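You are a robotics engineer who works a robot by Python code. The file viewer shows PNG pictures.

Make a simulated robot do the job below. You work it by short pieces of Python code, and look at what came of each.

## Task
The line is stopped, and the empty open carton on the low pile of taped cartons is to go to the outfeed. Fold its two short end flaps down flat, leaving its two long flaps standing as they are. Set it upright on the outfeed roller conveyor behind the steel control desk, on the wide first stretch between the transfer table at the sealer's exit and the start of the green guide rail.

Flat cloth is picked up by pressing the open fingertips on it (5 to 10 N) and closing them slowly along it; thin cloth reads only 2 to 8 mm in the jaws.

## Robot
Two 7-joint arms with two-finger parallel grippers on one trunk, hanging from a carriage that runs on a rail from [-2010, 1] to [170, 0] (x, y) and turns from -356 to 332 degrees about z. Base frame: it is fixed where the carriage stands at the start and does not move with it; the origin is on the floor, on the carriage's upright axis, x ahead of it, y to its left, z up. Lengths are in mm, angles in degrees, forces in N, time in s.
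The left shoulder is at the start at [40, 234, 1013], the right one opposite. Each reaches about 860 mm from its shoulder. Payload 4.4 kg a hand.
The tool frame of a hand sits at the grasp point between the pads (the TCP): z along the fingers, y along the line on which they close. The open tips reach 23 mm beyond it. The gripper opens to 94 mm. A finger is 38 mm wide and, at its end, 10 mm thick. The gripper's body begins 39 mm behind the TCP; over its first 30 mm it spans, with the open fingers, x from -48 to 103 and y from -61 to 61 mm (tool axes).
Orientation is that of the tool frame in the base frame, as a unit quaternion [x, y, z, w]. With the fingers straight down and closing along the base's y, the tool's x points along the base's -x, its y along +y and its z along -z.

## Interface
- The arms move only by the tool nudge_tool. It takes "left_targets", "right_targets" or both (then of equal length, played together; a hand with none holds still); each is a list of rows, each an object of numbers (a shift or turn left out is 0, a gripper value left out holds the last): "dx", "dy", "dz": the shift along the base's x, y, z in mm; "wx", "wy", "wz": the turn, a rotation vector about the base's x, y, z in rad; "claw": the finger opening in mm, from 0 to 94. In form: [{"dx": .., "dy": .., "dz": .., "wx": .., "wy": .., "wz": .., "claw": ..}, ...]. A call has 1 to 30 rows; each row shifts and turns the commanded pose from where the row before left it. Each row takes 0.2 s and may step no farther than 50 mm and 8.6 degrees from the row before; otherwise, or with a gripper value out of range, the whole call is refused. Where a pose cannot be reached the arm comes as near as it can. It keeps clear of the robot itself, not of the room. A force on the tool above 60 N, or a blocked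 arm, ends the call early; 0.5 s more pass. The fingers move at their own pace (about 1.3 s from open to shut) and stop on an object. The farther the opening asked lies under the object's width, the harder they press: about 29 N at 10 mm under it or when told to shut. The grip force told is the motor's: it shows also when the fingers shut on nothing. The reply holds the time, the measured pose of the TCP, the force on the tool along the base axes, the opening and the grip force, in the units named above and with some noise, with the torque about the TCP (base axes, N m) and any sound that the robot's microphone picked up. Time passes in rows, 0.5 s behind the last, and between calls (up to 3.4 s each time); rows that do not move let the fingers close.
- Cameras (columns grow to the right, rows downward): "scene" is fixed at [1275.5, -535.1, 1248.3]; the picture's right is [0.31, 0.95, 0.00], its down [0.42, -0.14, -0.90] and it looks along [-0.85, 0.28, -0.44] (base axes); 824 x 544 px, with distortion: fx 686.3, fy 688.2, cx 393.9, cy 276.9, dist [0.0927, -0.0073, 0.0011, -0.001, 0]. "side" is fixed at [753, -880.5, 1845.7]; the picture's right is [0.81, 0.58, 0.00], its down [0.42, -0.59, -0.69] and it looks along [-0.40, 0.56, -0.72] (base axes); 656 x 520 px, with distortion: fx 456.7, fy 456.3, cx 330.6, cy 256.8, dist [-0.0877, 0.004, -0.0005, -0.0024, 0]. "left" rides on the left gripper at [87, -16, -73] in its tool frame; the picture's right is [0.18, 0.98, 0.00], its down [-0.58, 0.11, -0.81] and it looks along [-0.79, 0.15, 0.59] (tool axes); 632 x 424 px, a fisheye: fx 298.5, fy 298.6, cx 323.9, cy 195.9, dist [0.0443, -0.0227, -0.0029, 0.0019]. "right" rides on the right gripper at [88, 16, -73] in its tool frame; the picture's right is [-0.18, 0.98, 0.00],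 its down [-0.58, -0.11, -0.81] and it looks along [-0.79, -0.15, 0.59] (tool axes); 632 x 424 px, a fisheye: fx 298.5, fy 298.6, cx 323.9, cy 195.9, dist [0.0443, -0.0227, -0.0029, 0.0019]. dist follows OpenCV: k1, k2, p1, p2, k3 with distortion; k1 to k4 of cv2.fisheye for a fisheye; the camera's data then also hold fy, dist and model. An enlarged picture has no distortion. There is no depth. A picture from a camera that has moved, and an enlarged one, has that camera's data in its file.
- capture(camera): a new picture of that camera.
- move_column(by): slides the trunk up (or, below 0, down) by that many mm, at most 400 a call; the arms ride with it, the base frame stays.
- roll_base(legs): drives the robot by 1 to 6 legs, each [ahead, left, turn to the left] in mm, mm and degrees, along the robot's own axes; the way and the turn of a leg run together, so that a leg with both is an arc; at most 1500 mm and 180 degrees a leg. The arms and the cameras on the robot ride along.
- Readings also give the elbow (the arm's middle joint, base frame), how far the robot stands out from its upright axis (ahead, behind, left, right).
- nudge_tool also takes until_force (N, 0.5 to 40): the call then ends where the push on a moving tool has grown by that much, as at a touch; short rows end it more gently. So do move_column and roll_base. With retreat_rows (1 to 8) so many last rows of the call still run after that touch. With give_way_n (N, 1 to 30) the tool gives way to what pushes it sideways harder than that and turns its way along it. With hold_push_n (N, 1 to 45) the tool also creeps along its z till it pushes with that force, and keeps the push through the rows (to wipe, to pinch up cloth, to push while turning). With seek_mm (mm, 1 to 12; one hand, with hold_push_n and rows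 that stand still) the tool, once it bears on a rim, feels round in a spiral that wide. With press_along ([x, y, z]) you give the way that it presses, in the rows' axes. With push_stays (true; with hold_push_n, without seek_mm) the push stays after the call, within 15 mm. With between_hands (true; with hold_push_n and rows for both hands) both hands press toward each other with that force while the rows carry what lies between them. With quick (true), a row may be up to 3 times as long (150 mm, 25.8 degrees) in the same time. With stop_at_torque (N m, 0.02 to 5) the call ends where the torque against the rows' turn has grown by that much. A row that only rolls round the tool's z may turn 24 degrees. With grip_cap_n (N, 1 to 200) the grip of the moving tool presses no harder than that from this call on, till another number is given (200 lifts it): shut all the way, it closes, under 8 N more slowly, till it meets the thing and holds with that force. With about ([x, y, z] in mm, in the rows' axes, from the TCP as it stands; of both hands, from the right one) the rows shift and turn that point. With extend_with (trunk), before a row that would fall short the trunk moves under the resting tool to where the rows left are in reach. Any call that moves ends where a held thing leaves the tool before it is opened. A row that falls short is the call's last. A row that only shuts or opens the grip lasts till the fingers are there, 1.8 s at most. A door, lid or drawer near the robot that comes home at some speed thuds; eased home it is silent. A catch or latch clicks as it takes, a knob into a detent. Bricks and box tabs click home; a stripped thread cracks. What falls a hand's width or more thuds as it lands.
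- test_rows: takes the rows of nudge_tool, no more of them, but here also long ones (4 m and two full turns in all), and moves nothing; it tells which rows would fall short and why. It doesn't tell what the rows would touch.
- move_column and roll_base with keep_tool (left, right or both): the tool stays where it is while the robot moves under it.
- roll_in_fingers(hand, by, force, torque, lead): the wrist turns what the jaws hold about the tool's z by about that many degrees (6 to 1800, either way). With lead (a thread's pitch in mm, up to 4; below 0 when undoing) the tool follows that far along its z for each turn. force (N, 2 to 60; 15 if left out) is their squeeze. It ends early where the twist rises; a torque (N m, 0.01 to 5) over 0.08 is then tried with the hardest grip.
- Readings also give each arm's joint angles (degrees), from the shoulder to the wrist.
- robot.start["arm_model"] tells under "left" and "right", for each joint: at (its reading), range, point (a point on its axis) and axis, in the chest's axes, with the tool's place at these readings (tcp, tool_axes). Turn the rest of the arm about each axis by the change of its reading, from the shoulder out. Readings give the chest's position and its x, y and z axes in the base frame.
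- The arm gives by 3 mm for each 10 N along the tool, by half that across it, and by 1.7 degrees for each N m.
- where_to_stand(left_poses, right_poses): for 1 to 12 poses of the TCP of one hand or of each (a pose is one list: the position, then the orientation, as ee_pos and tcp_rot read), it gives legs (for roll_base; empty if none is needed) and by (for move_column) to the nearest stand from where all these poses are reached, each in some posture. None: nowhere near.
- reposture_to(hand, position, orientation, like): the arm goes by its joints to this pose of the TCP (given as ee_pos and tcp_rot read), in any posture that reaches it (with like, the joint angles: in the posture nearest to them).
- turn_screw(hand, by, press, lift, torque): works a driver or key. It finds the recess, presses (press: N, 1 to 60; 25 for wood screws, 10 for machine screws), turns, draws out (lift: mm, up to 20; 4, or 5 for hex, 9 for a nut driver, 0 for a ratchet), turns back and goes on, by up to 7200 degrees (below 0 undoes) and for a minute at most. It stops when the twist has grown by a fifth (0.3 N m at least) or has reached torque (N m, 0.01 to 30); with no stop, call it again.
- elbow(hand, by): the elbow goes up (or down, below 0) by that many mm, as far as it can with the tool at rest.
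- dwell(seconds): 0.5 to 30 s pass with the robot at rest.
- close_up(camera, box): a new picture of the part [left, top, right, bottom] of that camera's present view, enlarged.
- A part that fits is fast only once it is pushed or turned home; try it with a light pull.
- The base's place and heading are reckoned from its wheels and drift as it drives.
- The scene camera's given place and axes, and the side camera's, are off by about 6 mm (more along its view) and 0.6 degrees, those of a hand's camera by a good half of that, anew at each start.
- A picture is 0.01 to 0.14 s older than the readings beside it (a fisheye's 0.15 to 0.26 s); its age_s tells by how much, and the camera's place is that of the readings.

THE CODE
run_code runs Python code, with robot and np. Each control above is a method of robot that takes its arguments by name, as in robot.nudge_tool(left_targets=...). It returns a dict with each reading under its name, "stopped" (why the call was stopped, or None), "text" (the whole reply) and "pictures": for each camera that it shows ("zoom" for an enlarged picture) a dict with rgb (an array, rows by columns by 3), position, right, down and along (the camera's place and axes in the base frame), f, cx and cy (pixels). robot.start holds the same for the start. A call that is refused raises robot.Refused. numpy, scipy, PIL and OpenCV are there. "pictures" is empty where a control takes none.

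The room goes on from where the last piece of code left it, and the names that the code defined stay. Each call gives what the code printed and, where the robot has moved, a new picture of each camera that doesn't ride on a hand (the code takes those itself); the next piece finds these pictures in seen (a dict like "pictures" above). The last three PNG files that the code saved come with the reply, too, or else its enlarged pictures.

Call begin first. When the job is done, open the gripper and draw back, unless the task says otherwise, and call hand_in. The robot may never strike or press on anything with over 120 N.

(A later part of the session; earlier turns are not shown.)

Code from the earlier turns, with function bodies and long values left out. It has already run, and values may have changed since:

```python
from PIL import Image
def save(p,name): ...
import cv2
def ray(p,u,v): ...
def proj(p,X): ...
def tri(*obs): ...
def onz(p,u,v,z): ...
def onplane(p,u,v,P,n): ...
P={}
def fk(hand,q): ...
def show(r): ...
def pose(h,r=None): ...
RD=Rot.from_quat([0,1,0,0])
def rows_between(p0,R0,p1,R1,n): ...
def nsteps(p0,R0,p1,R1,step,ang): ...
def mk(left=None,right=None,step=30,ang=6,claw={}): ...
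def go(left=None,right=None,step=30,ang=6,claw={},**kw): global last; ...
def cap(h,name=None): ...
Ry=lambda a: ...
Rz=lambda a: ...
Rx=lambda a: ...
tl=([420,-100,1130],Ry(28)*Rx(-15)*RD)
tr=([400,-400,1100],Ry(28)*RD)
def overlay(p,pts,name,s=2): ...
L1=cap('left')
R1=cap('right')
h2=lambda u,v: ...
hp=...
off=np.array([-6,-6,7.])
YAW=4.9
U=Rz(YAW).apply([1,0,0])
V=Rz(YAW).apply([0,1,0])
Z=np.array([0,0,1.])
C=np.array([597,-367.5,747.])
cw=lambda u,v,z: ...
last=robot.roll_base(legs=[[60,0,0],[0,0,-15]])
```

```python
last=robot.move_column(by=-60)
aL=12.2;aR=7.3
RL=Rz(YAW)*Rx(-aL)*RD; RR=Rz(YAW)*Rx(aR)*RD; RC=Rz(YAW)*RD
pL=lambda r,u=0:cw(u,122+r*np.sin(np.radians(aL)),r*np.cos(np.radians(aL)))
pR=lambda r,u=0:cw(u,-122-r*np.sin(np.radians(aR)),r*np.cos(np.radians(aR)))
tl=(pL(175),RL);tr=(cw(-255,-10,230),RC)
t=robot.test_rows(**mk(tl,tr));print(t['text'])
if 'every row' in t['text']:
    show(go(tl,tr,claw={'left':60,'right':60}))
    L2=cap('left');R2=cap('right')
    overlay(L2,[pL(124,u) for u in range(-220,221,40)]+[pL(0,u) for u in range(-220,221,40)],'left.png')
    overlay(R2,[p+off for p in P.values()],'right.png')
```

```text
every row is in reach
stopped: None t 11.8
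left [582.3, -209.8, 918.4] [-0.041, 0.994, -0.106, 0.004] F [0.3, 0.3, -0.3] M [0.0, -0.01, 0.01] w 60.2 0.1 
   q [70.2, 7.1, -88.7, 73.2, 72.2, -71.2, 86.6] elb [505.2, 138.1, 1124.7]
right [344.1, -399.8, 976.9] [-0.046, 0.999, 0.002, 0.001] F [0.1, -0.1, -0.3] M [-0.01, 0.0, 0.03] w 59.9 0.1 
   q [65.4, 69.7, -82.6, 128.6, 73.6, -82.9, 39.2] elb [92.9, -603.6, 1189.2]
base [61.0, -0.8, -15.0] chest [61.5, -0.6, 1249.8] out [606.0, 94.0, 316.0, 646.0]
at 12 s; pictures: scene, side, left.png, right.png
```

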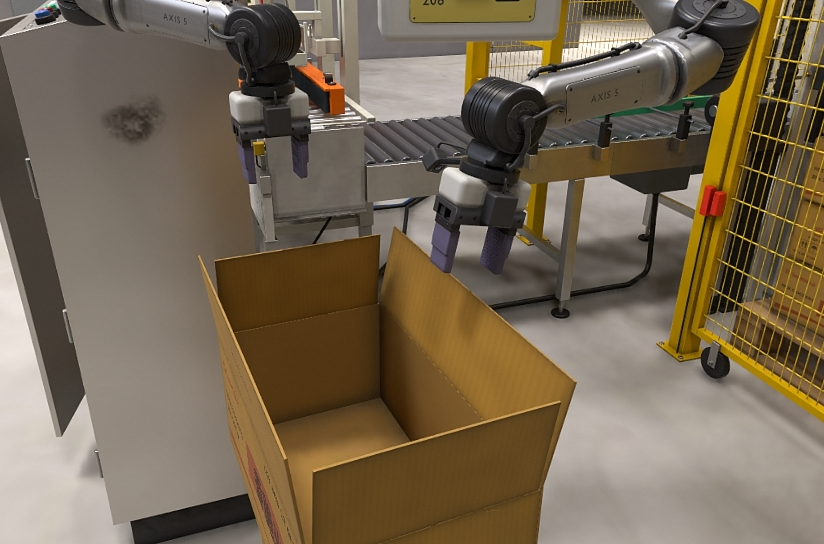

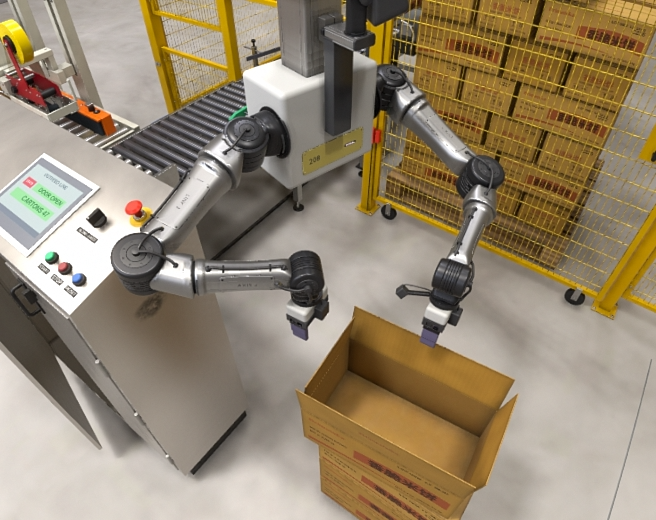

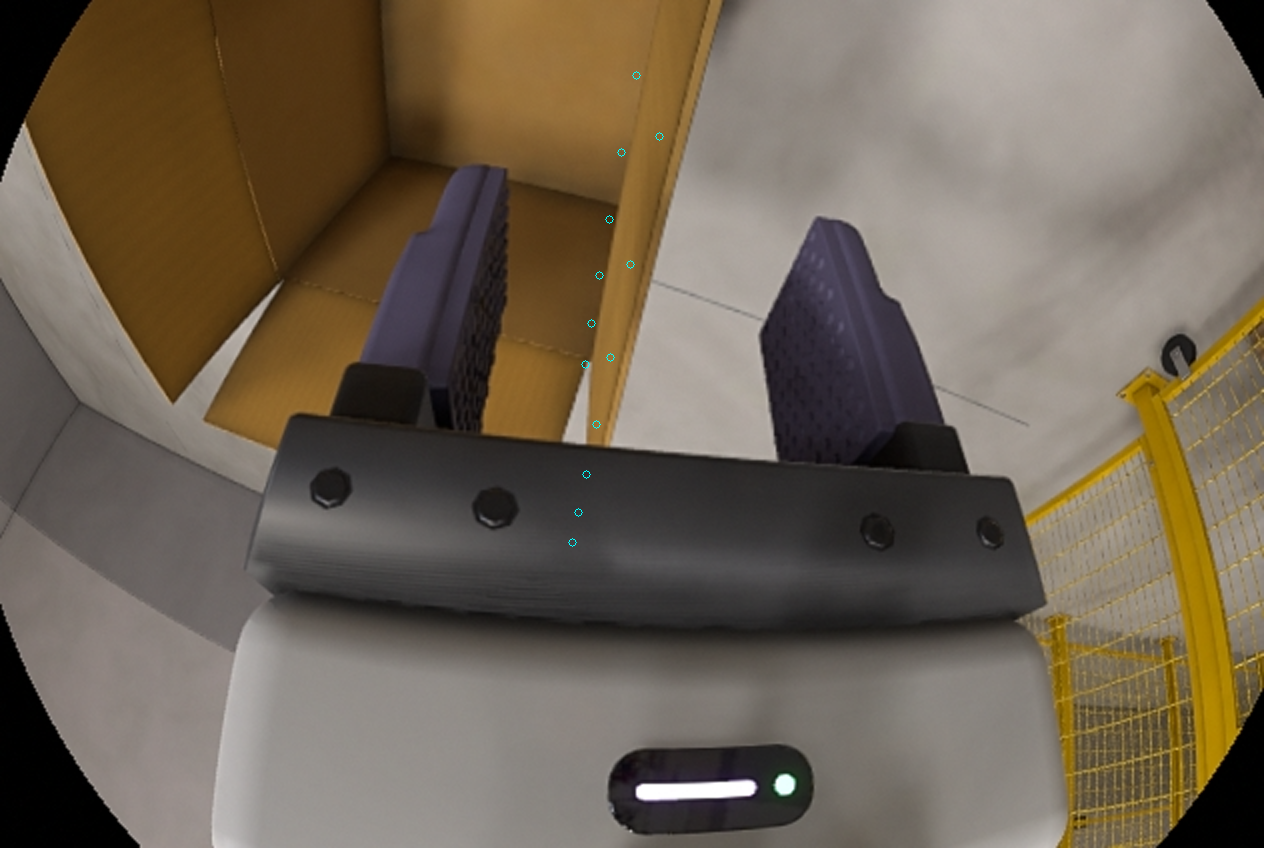

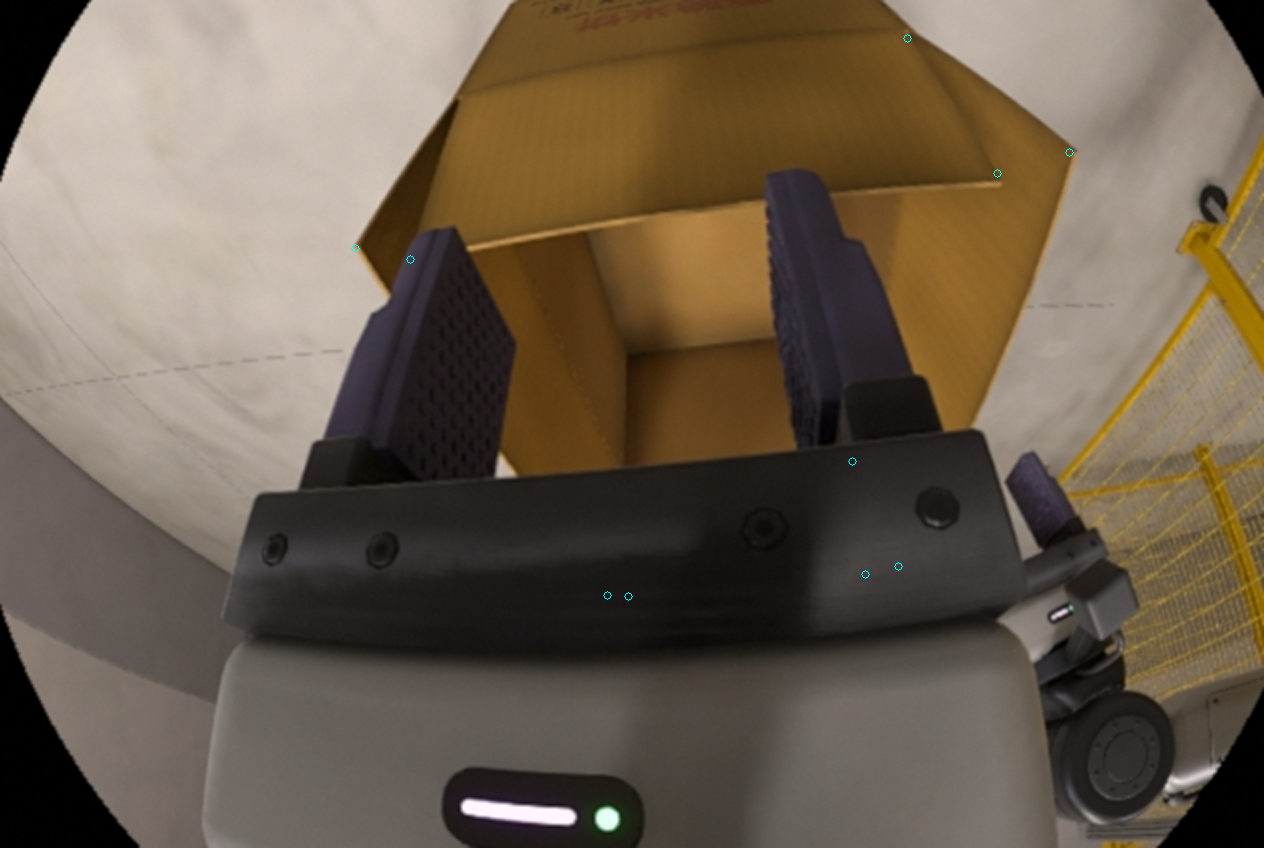

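```python
tc=lambda X:np.array([(X-C)@U,(X-C)@V,(X-C)[2]])
for q in ((715,10),(672,160),(641,290),(608,440)):
    print(tc(onz(L2,*h2(*q),869)))
print('hinge',tc(onz(L2,*h2(655,20),747)),tc(onz(L2,*h2(586,358),747)),tc(onz(L2,*h2(281,279),747)), tc(onz(L2,*h2(214,30),747)))
print('R2',tc(onz(R2,*h2(459,98),747)),tc(onz(R2,*h2(905,30),747)),tc(onz(R2,*h2(1001,184),869)),tc(onz(R2,*h2(1076,150),869)),tc(onz(R2,*h2(356,245),869)))
```

```text
[-52.3 153.3 122. ]
[-15.2 152.4 122. ]
[ 27.4 152.7 122. ]
[107.4 154.  122. ]
hinge [ -6.7 125.2   0. ] [213.6 122.1   0. ] [ 220.3 -117.3    0. ] [  24.6 -118.2    0. ]
R2 [-223.  -120.7    0. ] [-224.3  120.2    0. ] [-208.5  119.9  122. ] [-224.2  151.3  122. ] [-222.8 -138.   122. ]
at 12 s; pictures: none, as the robot has not moved
```

```python
aL=13.5
RL=Rz(YAW)*Rx(-aL)*RD
pL=lambda r,u=0:cw(u,123.3+r*np.sin(np.radians(aL)),r*np.cos(np.radians(aL)))
go(left=(pL(165),RL),claw={'left':40})
show(go(left=(pL(104),RL),step=10,until_force=4))
L3=cap('left');overlay(L3,[pL(124,u) for u in range(-220,221,20)],'left.png')
```

```text
stopped: None t 15.4
left [583.4, -220.0, 848.1] [-0.042, 0.992, -0.118, 0.005] F [-0.2, -0.3, -0.2] M [-0.02, 0.01, 0.0] w 40.2 0.0 
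   q [64.1, 3.3, -89.5, 63.7, 68.8, -64.6, 81.9] elb [482.8, 118.6, 1085.7]
right [343.9, -399.5, 976.7] [-0.044, 0.999, 0.002, 0.001] F [0.1, 0.0, 0.2] M [-0.04, 0.02, 0.0] w 59.9 0.1 
   q [65.4, 69.8, -82.6, 128.6, 73.7, -82.8, 39.2] elb [92.9, -603.6, 1189.2]
base [61.0, -0.8, -15.0] chest [61.6, -0.3, 1249.8] out [608.0, 94.0, 300.0, 646.0]
at 15 s; pictures: scene, side, left.png
```

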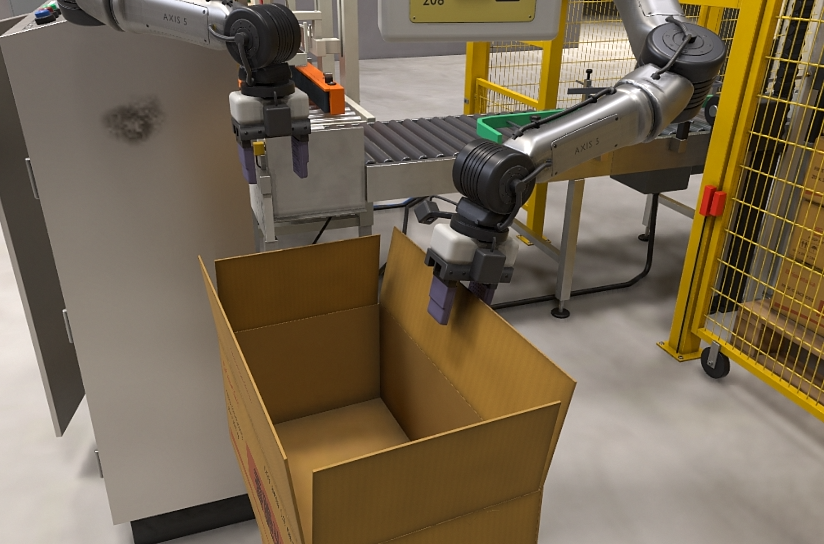

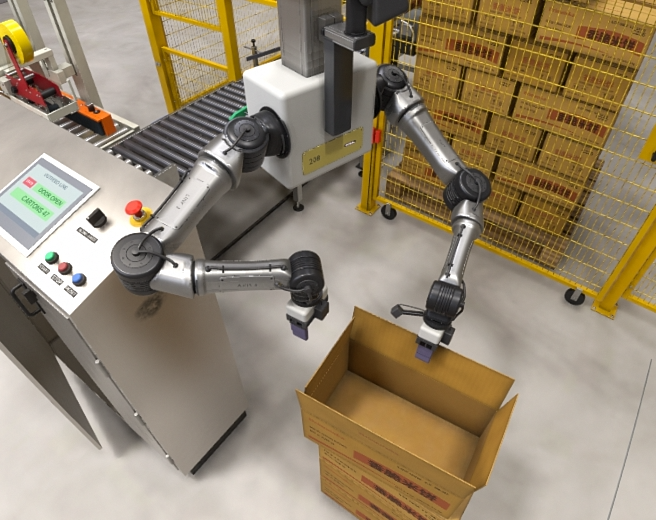

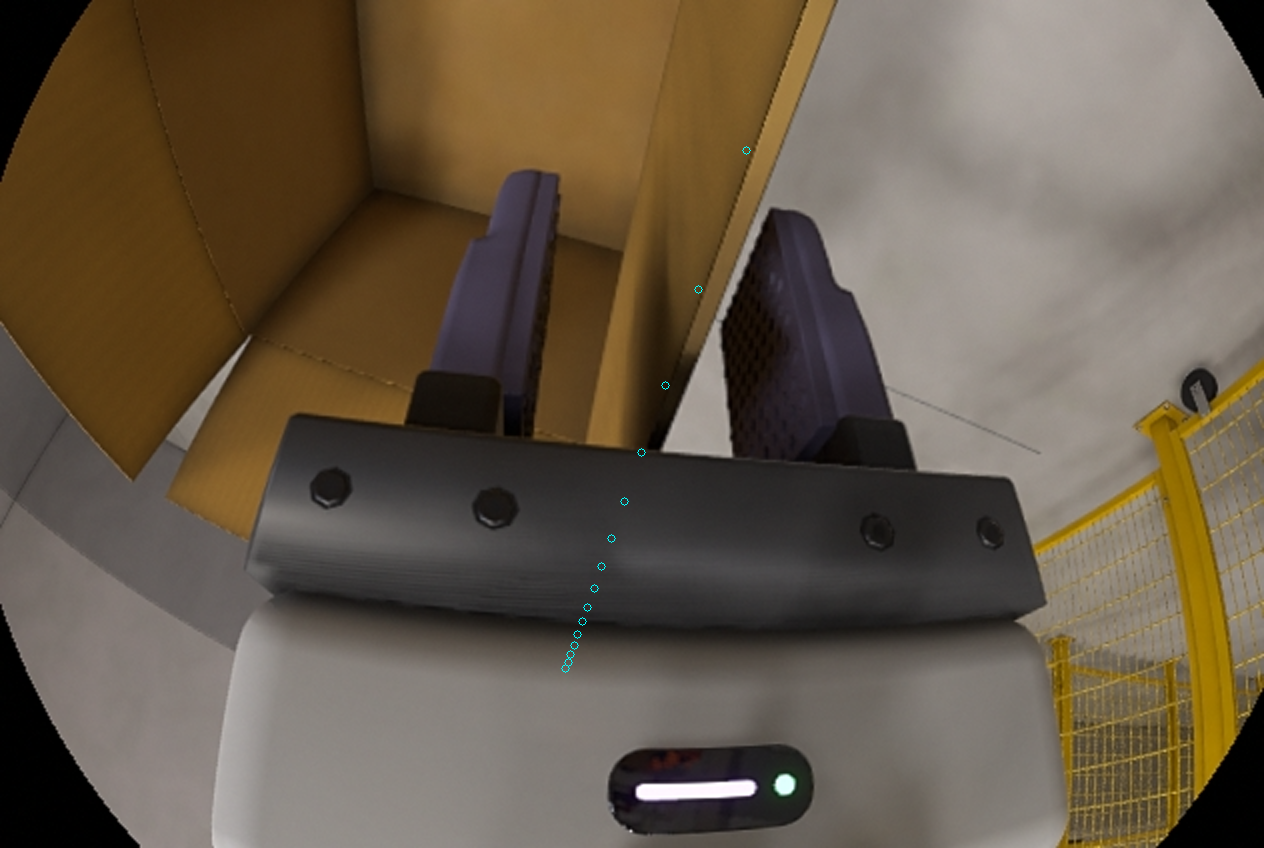

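```python
p,_=pose('left')
last=robot.nudge_tool(left_targets=[dict(dy=1.0,claw=12)]+[dict()]*3)
last=robot.nudge_tool(left_targets=[dict(claw=0)]+[dict()]*2,grip_cap_n=25);show(last)
tr=(cw(-255,-10,112),RC)
print(robot.test_rows(**mk(right=tr))['text'])
show(go(right=tr,step=20))
R3=cap('right');overlay(R3,[cw(-224,v,0) for v in (-120,0,120)]+[cw(-208.5,v,122) for v in (-120,0,120)],'right.png')
```

```text
stopped: None t 18.1
left [584.0, -218.5, 847.8] [-0.042, 0.992, -0.115, 0.005] F [0.8, 1.1, -1.2] M [0.06, 0.0, 0.0] w 2.7 27.9 
   q [64.1, 3.4, -89.5, 63.7, 68.8, -64.7, 81.9] elb [485.4, 120.3, 1084.8]
right [344.0, -399.3, 976.6] [-0.044, 0.999, 0.003, 0.001] F [0.2, 1.2, -1.2] M [-0.02, 0.0, -0.01] w 59.9 0.1 
   q [65.4, 69.8, -82.6, 128.6, 73.7, -82.8, 39.2] elb [92.9, -603.6, 1189.2]
base [61.1, -0.8, -15.0] chest [61.7, -0.1, 1249.7] out [608.0, 94.0, 301.0, 646.0]
  >> left_mean force: [-0.07, 0.42, -0.04]
  >> right_mean force: [-0.01, 0.16, -0.04]
every row is in reach
stopped: None t 19.9
left [583.8, -218.8, 847.7] [-0.042, 0.992, -0.115, 0.005] F [0.8, -0.6, 1.1] M [0.08, 0.02, 0.04] w 2.7 27.4 
   q [64.0, 3.3, -89.5, 63.5, 68.8, -64.6, 81.8] elb [485.6, 117.4, 1084.7]
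right [342.9, -398.0, 858.2] [-0.045, 0.999, -0.001, -0.001] F [0.0, 0.0, -0.8] M [0.0, 0.0, 0.0] w 59.9 0.0 
   q [55.0, 64.2, -89.5, 118.5, 60.7, -71.0, 39.3] elb [107.8, -592.3, 1140.9]
base [61.0, -0.8, -15.0] chest [62.0, 0.5, 1252.0] out [608.0, 94.0, 300.0, 628.0]
at 20 s; pictures: scene, side, right.png
```

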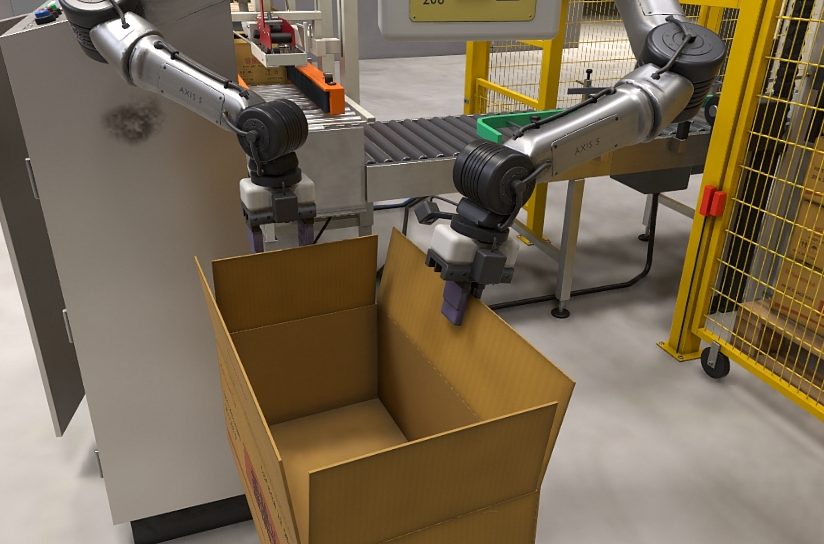

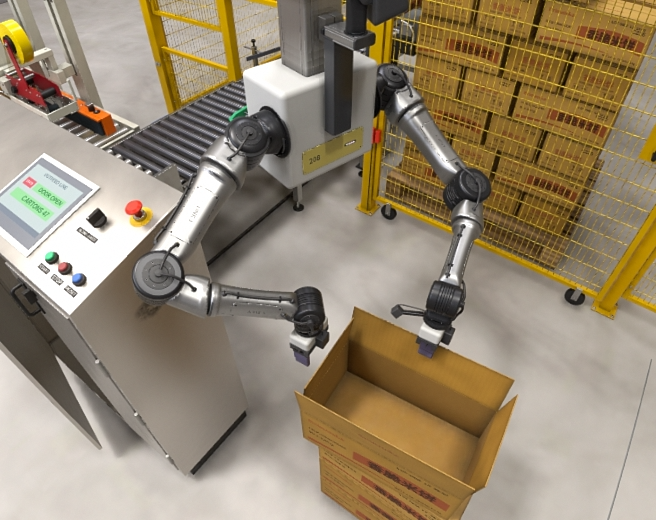

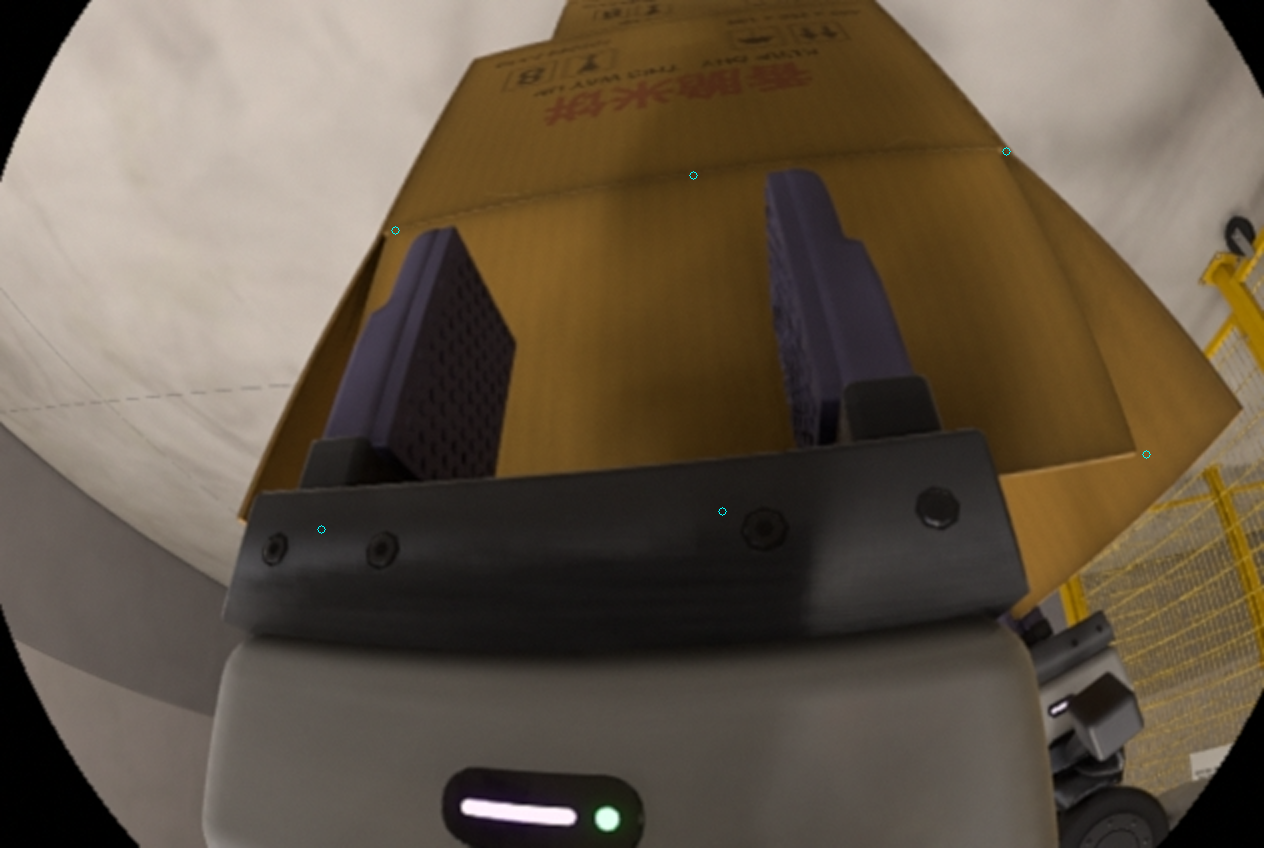

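```python
C=C-3*V
def path_rows(h,pts,R=None):
    p,R0=pose(h);rows=[]
    for i,q in enumerate(pts):
        d=np.array(q)-p;p=np.array(q)
        rows.append(dict(dx=float(d[0]),dy=float(d[1]),dz=float(d[2])))
    return rows
def arc(sgn,phi,r=88,v=-7,hu=222):
    # sgn=-1 near end, +1 far end ; leading fingertip corner on the flap
    a=np.radians(phi)
    return cw(sgn*(hu-(r*np.sin(a)-19-1.5*np.cos(a))),v,r*np.cos(a)+23+1.5*np.sin(a))
rows=path_rows('right',[arc(-1,a) for a in np.arange(0,51,5)])+[dict()]*3
last=robot.nudge_tool(right_targets=rows,until_force=10);show(last)
R4=cap('right','right.png')
```

```text
stopped: None t 24.3
left [583.8, -218.8, 847.6] [-0.042, 0.992, -0.115, 0.005] F [0.3, 0.9, -0.6] M [0.08, 0.03, 0.05] w 2.7 28.1 
   q [64.0, 3.3, -89.6, 63.5, 68.8, -64.6, 81.8] elb [485.6, 117.4, 1084.7]
right [425.0, -392.2, 827.5] [-0.045, 0.999, -0.001, 0.0] F [-0.4, 0.0, 0.7] M [-0.01, 0.0, -0.03] w 59.9 0.0 
   q [55.9, 52.4, -87.7, 101.9, 63.6, -70.9, 33.7] elb [171.5, -560.4, 1109.6]
base [61.1, -0.8, -15.0] chest [62.0, 0.5, 1252.0] out [608.0, 94.0, 300.0, 584.0]
  >> left_mean force: [0.05, 0.69, 0.09]
  >> right_mean force: [-0.01, -0.22, -0.15]
at 24 s; pictures: scene, side, right.png
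```

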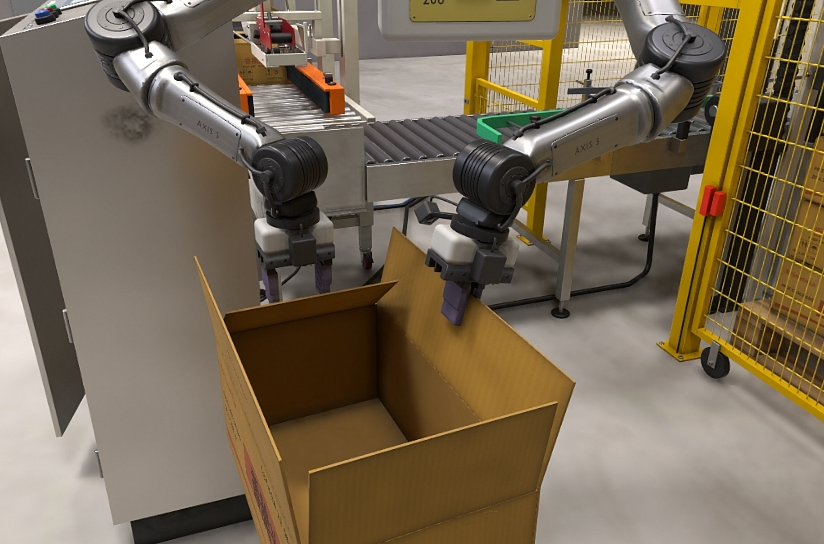

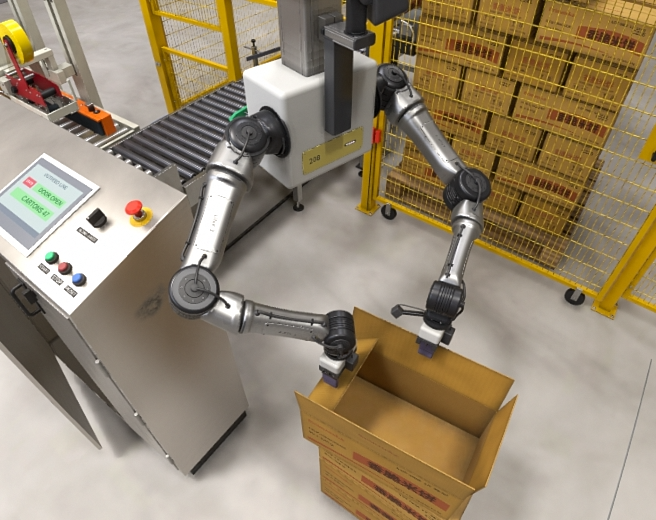

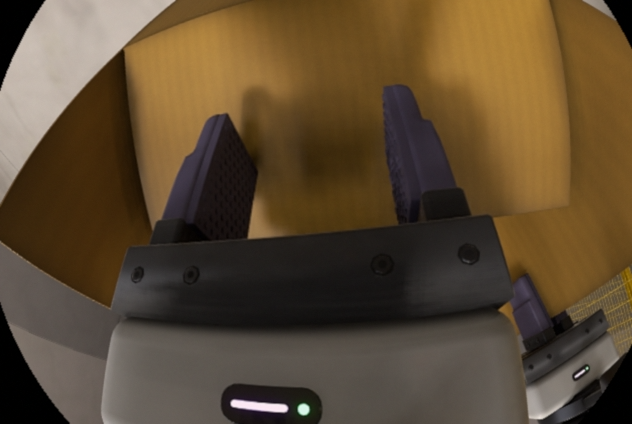

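```python
rows=path_rows('right',[arc(-1,a,r=88+(a-50)*0.2) for a in np.arange(55,91,5)])+[dict()]*5
last=robot.nudge_tool(right_targets=rows,until_force=8);show(last)
print(tc(pose('right')[0]))
za=robot.close_up(camera='scene',box=[180,200,460,400])['pictures']['zoom'];save(za,'za.png')
p,_=pose('right')
show(go(right=(p+70*Z-20*U,RC),step=12))
zb=robot.close_up(camera='scene',box=[180,200,460,400])['pictures']['zoom'];save(zb,'zb.png')
```

```text
stopped: None t 28.1
left [583.8, -218.8, 847.6] [-0.042, 0.992, -0.115, 0.005] F [0.9, -0.4, -0.2] M [0.08, -0.01, 0.04] w 2.7 27.9 
   q [63.9, 3.3, -89.6, 63.5, 68.8, -64.6, 81.8] elb [485.6, 117.4, 1084.7]
right [452.1, -392.1, 773.1] [-0.045, 0.999, -0.001, 0.0] F [-0.4, -0.3, -0.2] M [0.03, 0.0, -0.01] w 59.9 0.1 
   q [53.7, 45.4, -89.3, 89.2, 63.1, -65.5, 29.6] elb [196.4, -533.1, 1082.2]
base [61.0, -0.8, -15.0] chest [62.0, 0.5, 1252.1] out [608.0, 94.0, 300.0, 550.0]
  >> left_mean force: [0.27, 0.38, -0.15]
  >> right_mean force: [-0.14, 0.24, -0.02]
  >> heard: thud
[-146.5   -9.1   26.1]
stopped: None t 29.9
left [583.8, -218.9, 847.6] [-0.042, 0.992, -0.115, 0.005] F [0.5, 0.8, -0.3] M [0.06, 0.01, 0.05] w 2.7 27.7 
   q [63.9, 3.3, -89.6, 63.4, 68.8, -64.5, 81.8] elb [485.1, 119.4, 1087.4]
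right [432.6, -393.6, 842.7] [-0.039, 0.999, -0.002, 0.0] F [-0.5, 0.0, 0.3] M [0.02, -0.03, -0.01] w 59.9 0.1 
   q [58.1, 52.2, -88.2, 102.0, 65.1, -71.9, 34.1] elb [176.9, -557.5, 1118.0]
base [61.1, -0.8, -15.0] chest [61.2, -0.5, 1252.5] out [608.0, 94.0, 300.0, 582.0]
at 30 s; pictures: scene, side, za.png, zb.png
```

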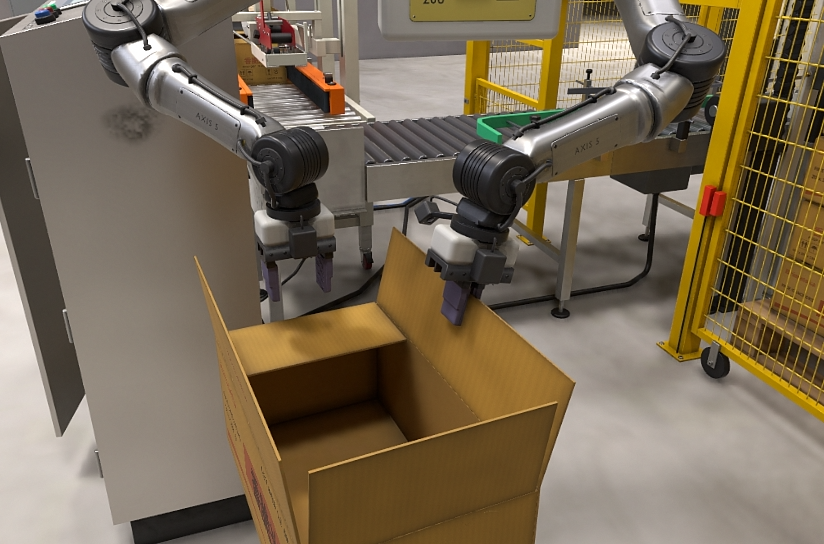

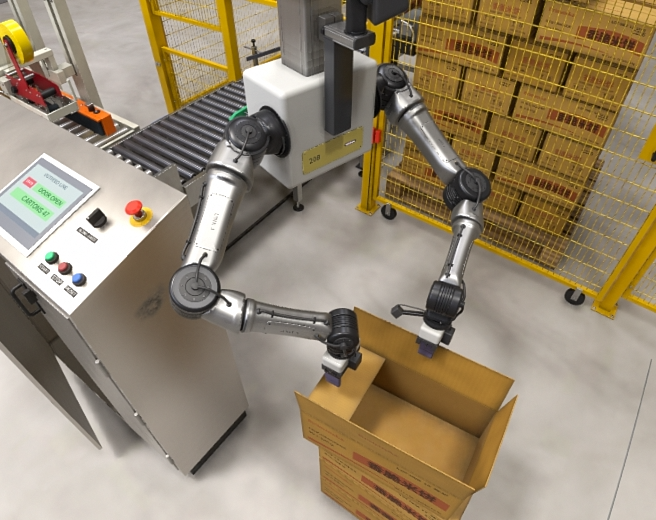

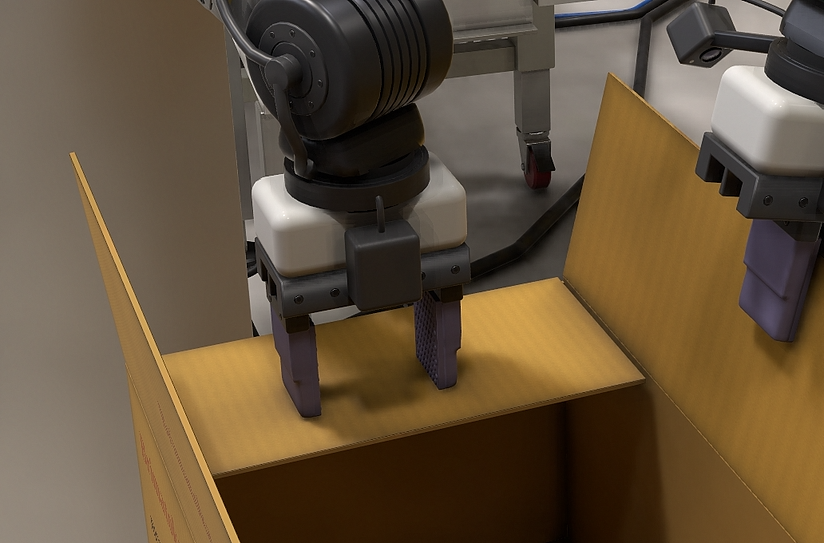

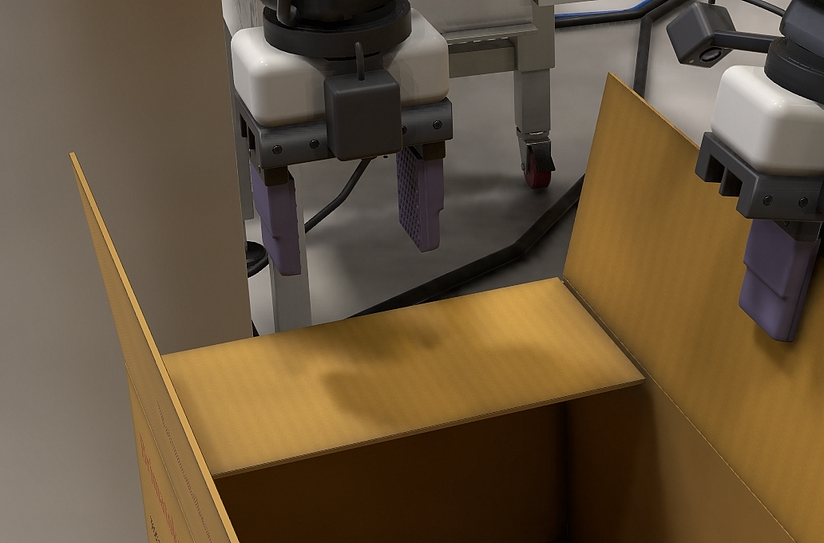

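```python
last=robot.nudge_tool(left_targets=[dict(claw=40)]+[dict()]*2)
p,R_=pose('left')
go(left=(p+R_.apply([0,0,-90]),R_),right=(cw(-120,-60,230),RC),step=15)
show(last)
last=robot.roll_base(legs=[[0,0,15],[108,0,0],[0,0,15]]);show(last)
```

```text
stopped: None t 34.2
left [581.3, -198.6, 936.0] [-0.042, 0.992, -0.115, 0.005] F [0.6, 0.7, 0.6] M [-0.03, 0.0, 0.0] w 39.4 0.1 
   q [71.1, 9.9, -87.6, 78.0, 72.3, -72.0, 88.3] elb [510.8, 157.7, 1129.8]
right [483.3, -437.7, 976.6] [-0.044, 0.999, 0.0, 0.0] F [0.3, 0.0, -0.3] M [0.02, -0.02, -0.01] w 59.9 0.0 
   q [71.4, 54.6, -82.4, 99.9, 78.0, -84.5, 25.3] elb [188.7, -571.9, 1176.9]
base [61.1, -0.8, -15.0] chest [60.9, -0.7, 1250.2] out [600.0, 94.0, 335.0, 596.0]
stopped: None t 37.4
left [716.7, 86.0, 937.0] [-0.295, 0.949, -0.11, 0.034] F [-0.4, 0.6, 0.6] M [0.03, 0.02, -0.01] w 39.4 0.1 
   q [71.1, 9.8, -87.6, 78.0, 72.3, -72.0, 88.3] elb [480.8, 360.7, 1132.0]
right [749.3, -171.6, 977.7] [-0.299, 0.954, -0.002, 0.0] F [0.8, 0.0, -0.6] M [0.02, 0.01, 0.01] w 59.9 0.1 
   q [71.4, 54.6, -82.4, 100.0, 78.0, -84.5, 25.3] elb [563.2, -434.4, 1177.9]
base [168.8, -1.8, 14.6] chest [166.0, 0.2, 1250.6] out [600.0, 94.0, 335.0, 596.0]
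at 37 s; pictures: scene, side
```

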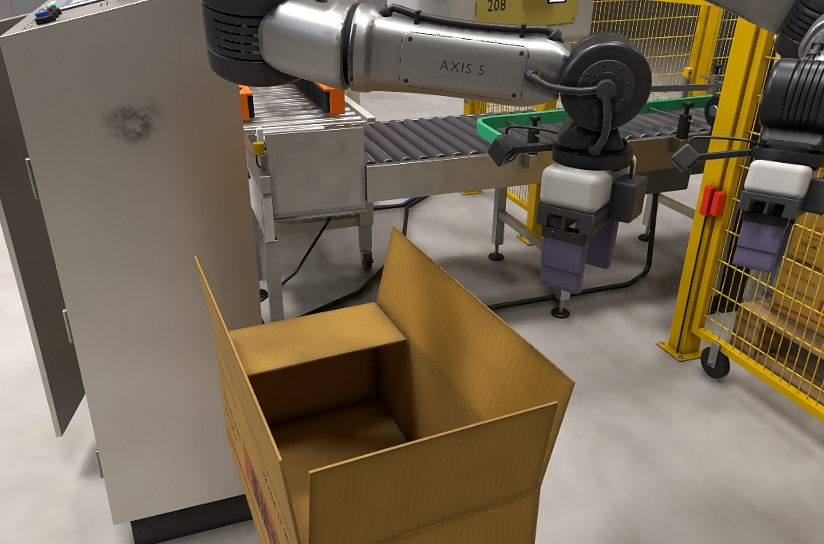

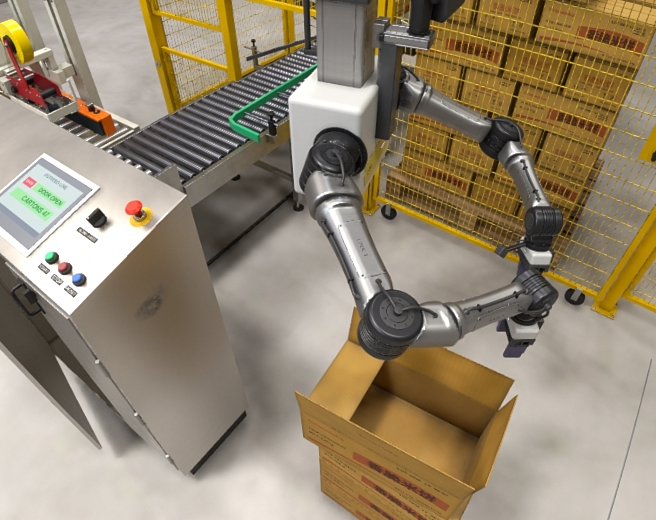

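```python
last=robot.move_column(by=-40)
tl=(np.array([620,0,980.]),RL)
tr=(cw(275,-3,200),RC)
t=robot.test_rows(**mk(tl,tr));print(t['text'])
if 'every row' in t['text']:
    show(go(tl,tr,step=25))
    R5=cap('right');overlay(R5,[cw(222,v,0) for v in (-120,-60,0,60,120)]+[cw(236,v,122) for v in (-120,-60,0,60,120)],'right.png')
    print(robot.test_rows(**mk(right=(cw(275,-3,112),RC)))['text'])
```

```text
every row is in reach
stopped: None t 40.8
left [621.6, -1.5, 980.4] [-0.042, 0.992, -0.117, 0.008] F [0.4, -0.4, 0.7] M [0.01, 0.01, 0.02] w 39.4 0.0 
   q [76.6, 6.4, -86.6, 95.7, 79.3, -79.8, 78.7] elb [495.2, 338.6, 1128.4]
right [873.3, -347.9, 947.0] [-0.044, 0.999, 0.003, -0.001] F [-0.5, 0.5, 0.3] M [-0.04, -0.04, -0.03] w 59.9 0.0 
   q [72.9, 55.3, -77.9, 62.6, 82.8, -83.7, 16.5] elb [562.9, -437.3, 1149.0]
base [168.8, -1.8, 14.6] chest [167.0, 0.9, 1213.6] out [644.0, 94.0, 308.0, 596.0]
every row is in reach
at 41 s; pictures: scene, side, right.png
```

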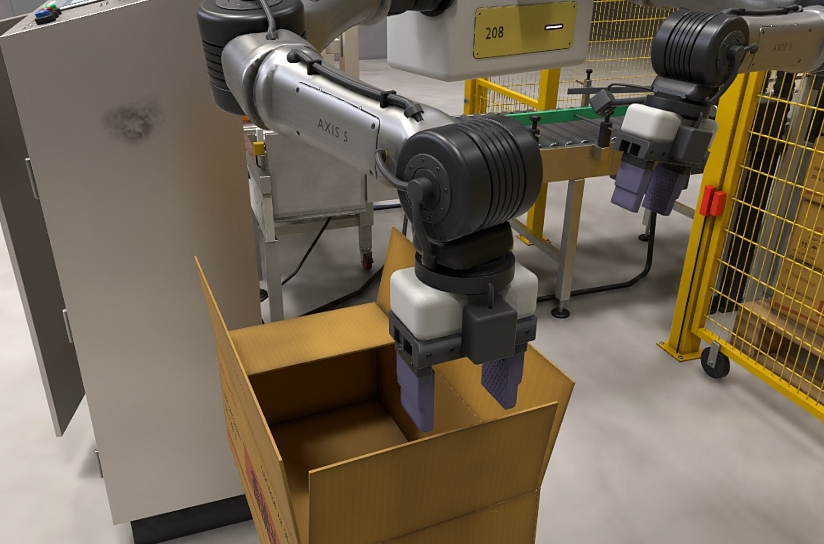

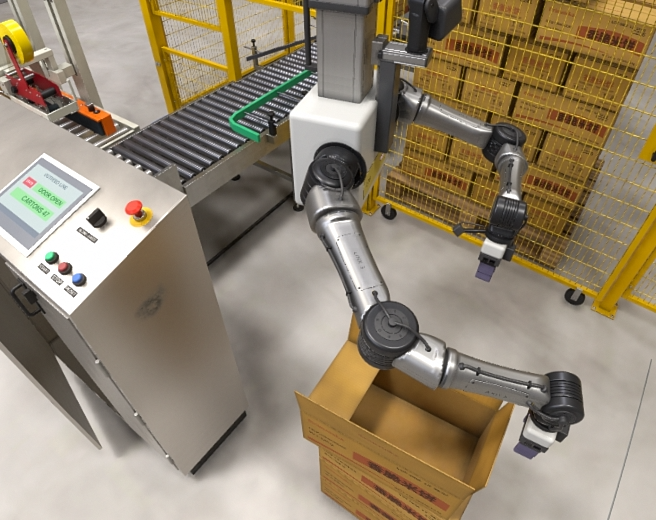

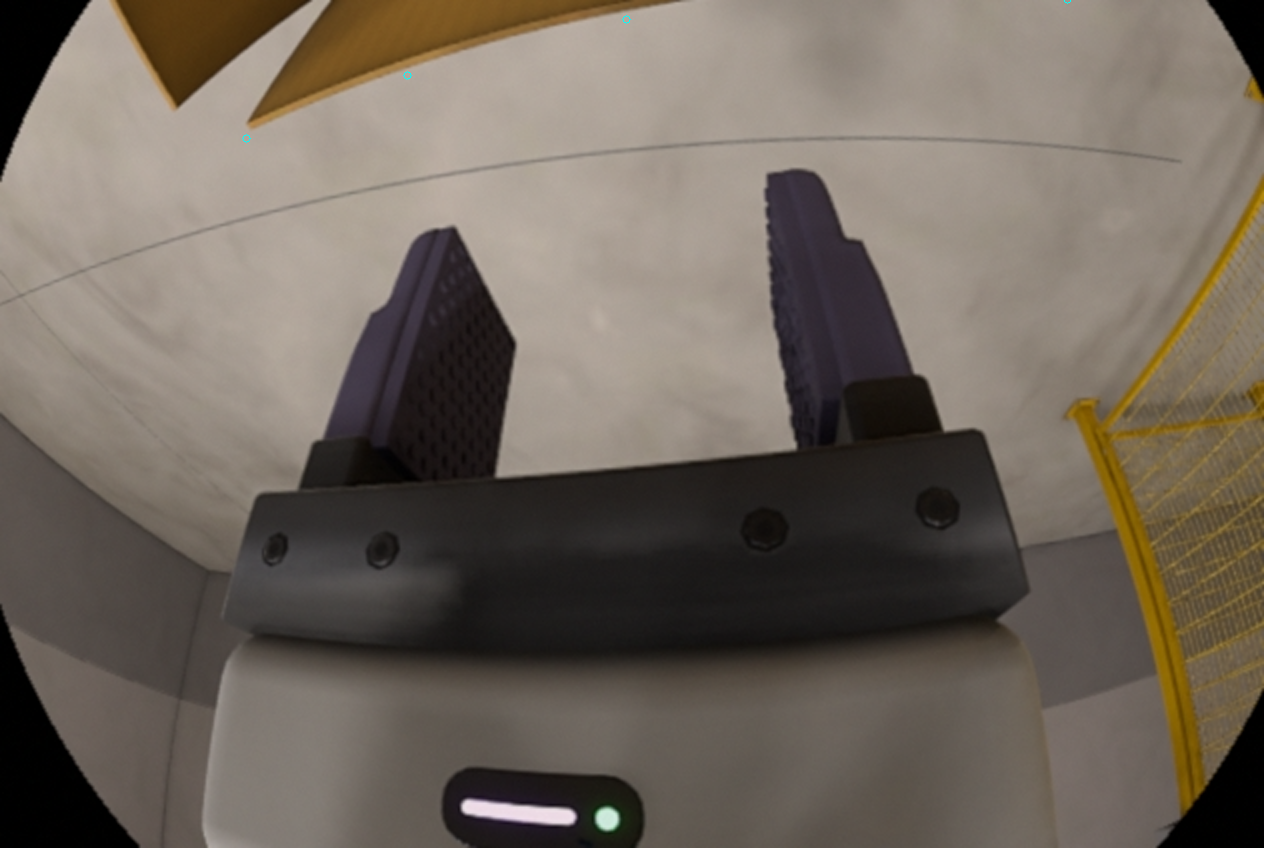

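```python
go(right=(cw(270,-3,112),RC),step=15)
rows=path_rows('right',[arc(1,a,v=-3,hu=219) for a in np.arange(-15,51,5)])+[dict()]*3
last=robot.nudge_tool(right_targets=rows,until_force=6);show(last)
```

```text
stopped: None t 47.7
left [620.2, -1.6, 979.9] [-0.043, 0.992, -0.118, 0.007] F [-0.1, -0.6, 0.3] M [0.01, -0.02, 0.01] w 39.4 0.1 
   q [76.7, 6.4, -86.6, 95.7, 79.4, -79.8, 78.6] elb [495.2, 338.6, 1128.4]
right [769.0, -359.3, 827.7] [-0.043, 0.999, -0.004, 0.001] F [-0.3, 0.9, 1.1] M [0.02, 0.0, 0.0] w 59.9 0.0 
   q [57.5, 65.7, -80.8, 82.7, 78.7, -68.2, 27.9] elb [498.2, -493.7, 1117.2]
base [168.8, -1.8, 14.6] chest [166.4, -0.5, 1210.4] out [541.0, 94.0, 308.0, 630.0]
  >> left_mean force: [-0.09, 0.11, 0.05]
  >> right_mean force: [-0.03, -0.44, 0.29]
at 48 s; pictures: scene, side
```

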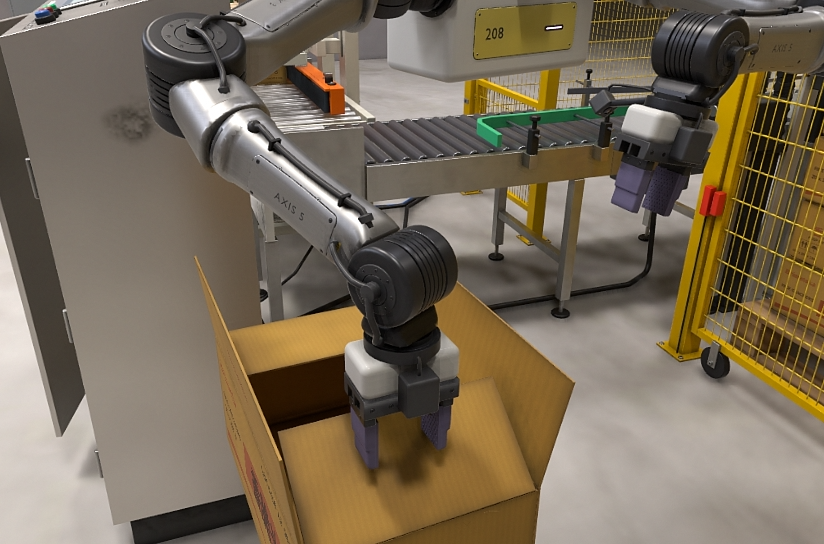

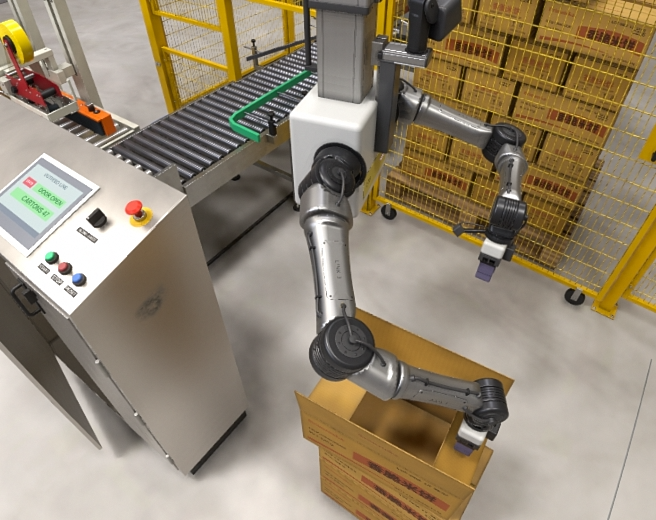

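```python
angs=list(np.arange(54,75,4))+list(np.arange(76,90.1,1.0))
rows=path_rows('right',[arc(1,a,r=88+(a-50)*0.2,v=-3,hu=219) for a in angs])+[dict()]*3
last=robot.nudge_tool(right_targets=rows,until_force=5);show(last)
print(tc(pose('right')[0]))
p,_=pose('right')
go(right=(p+60*Z,RC),step=12)
show(go(right=(cw(60,-60,260),RC),step=25))
zb=robot.close_up(camera='scene',box=[170,200,610,544])['pictures']['zoom'];save(zb,'zb.png')
za=robot.close_up(camera='side',box=[280,290,540,520])['pictures']['zoom'];save(za,'za.png')
```

```text
stopped: None t 53.0
left [620.2, -1.5, 979.9] [-0.043, 0.992, -0.118, 0.007] F [-0.1, 0.3, 0.4] M [0.0, -0.01, -0.03] w 39.4 0.1 
   q [76.8, 6.4, -86.5, 95.7, 79.6, -79.9, 78.7] elb [496.5, 339.9, 1128.5]
right [738.4, -359.6, 772.6] [-0.043, 0.999, -0.004, 0.001] F [-0.3, 0.1, -0.2] M [0.01, -0.03, 0.0] w 59.9 0.1 
   q [53.4, 65.5, -85.1, 83.3, 76.9, -60.2, 30.5] elb [492.9, -497.0, 1104.6]
base [168.8, -1.8, 14.6] chest [167.1, -0.2, 1208.9] out [514.0, 94.0, 308.0, 628.0]
  >> left_mean force: [-0.16, 0.45, -0.29]
  >> right_mean force: [0.1, 0.4, 0.12]
  >> heard: thud
[141.6  -1.2  25.6]
stopped: None t 56.9
left [620.2, -1.5, 979.9] [-0.043, 0.992, -0.118, 0.007] F [-0.2, -1.3, -0.2] M [-0.01, 0.0, 0.01] w 39.4 0.1 
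   q [76.8, 6.4, -86.5, 95.7, 79.6, -79.9, 78.7] elb [496.5, 339.9, 1128.5]
right [661.3, -426.3, 1006.5] [-0.044, 0.999, 0.002, 0.001] F [-0.3, 0.2, 0.5] M [0.01, -0.01, -0.02] w 59.9 0.0 
   q [64.1, 92.8, -72.0, 110.8, 88.5, -82.0, 27.9] elb [374.9, -576.3, 1213.9]
base [168.8, -1.8, 14.6] chest [167.1, -0.2, 1208.9] out [500.0, 94.0, 308.0, 674.0]
at 57 s; pictures: scene, side, zb.png, za.png
```

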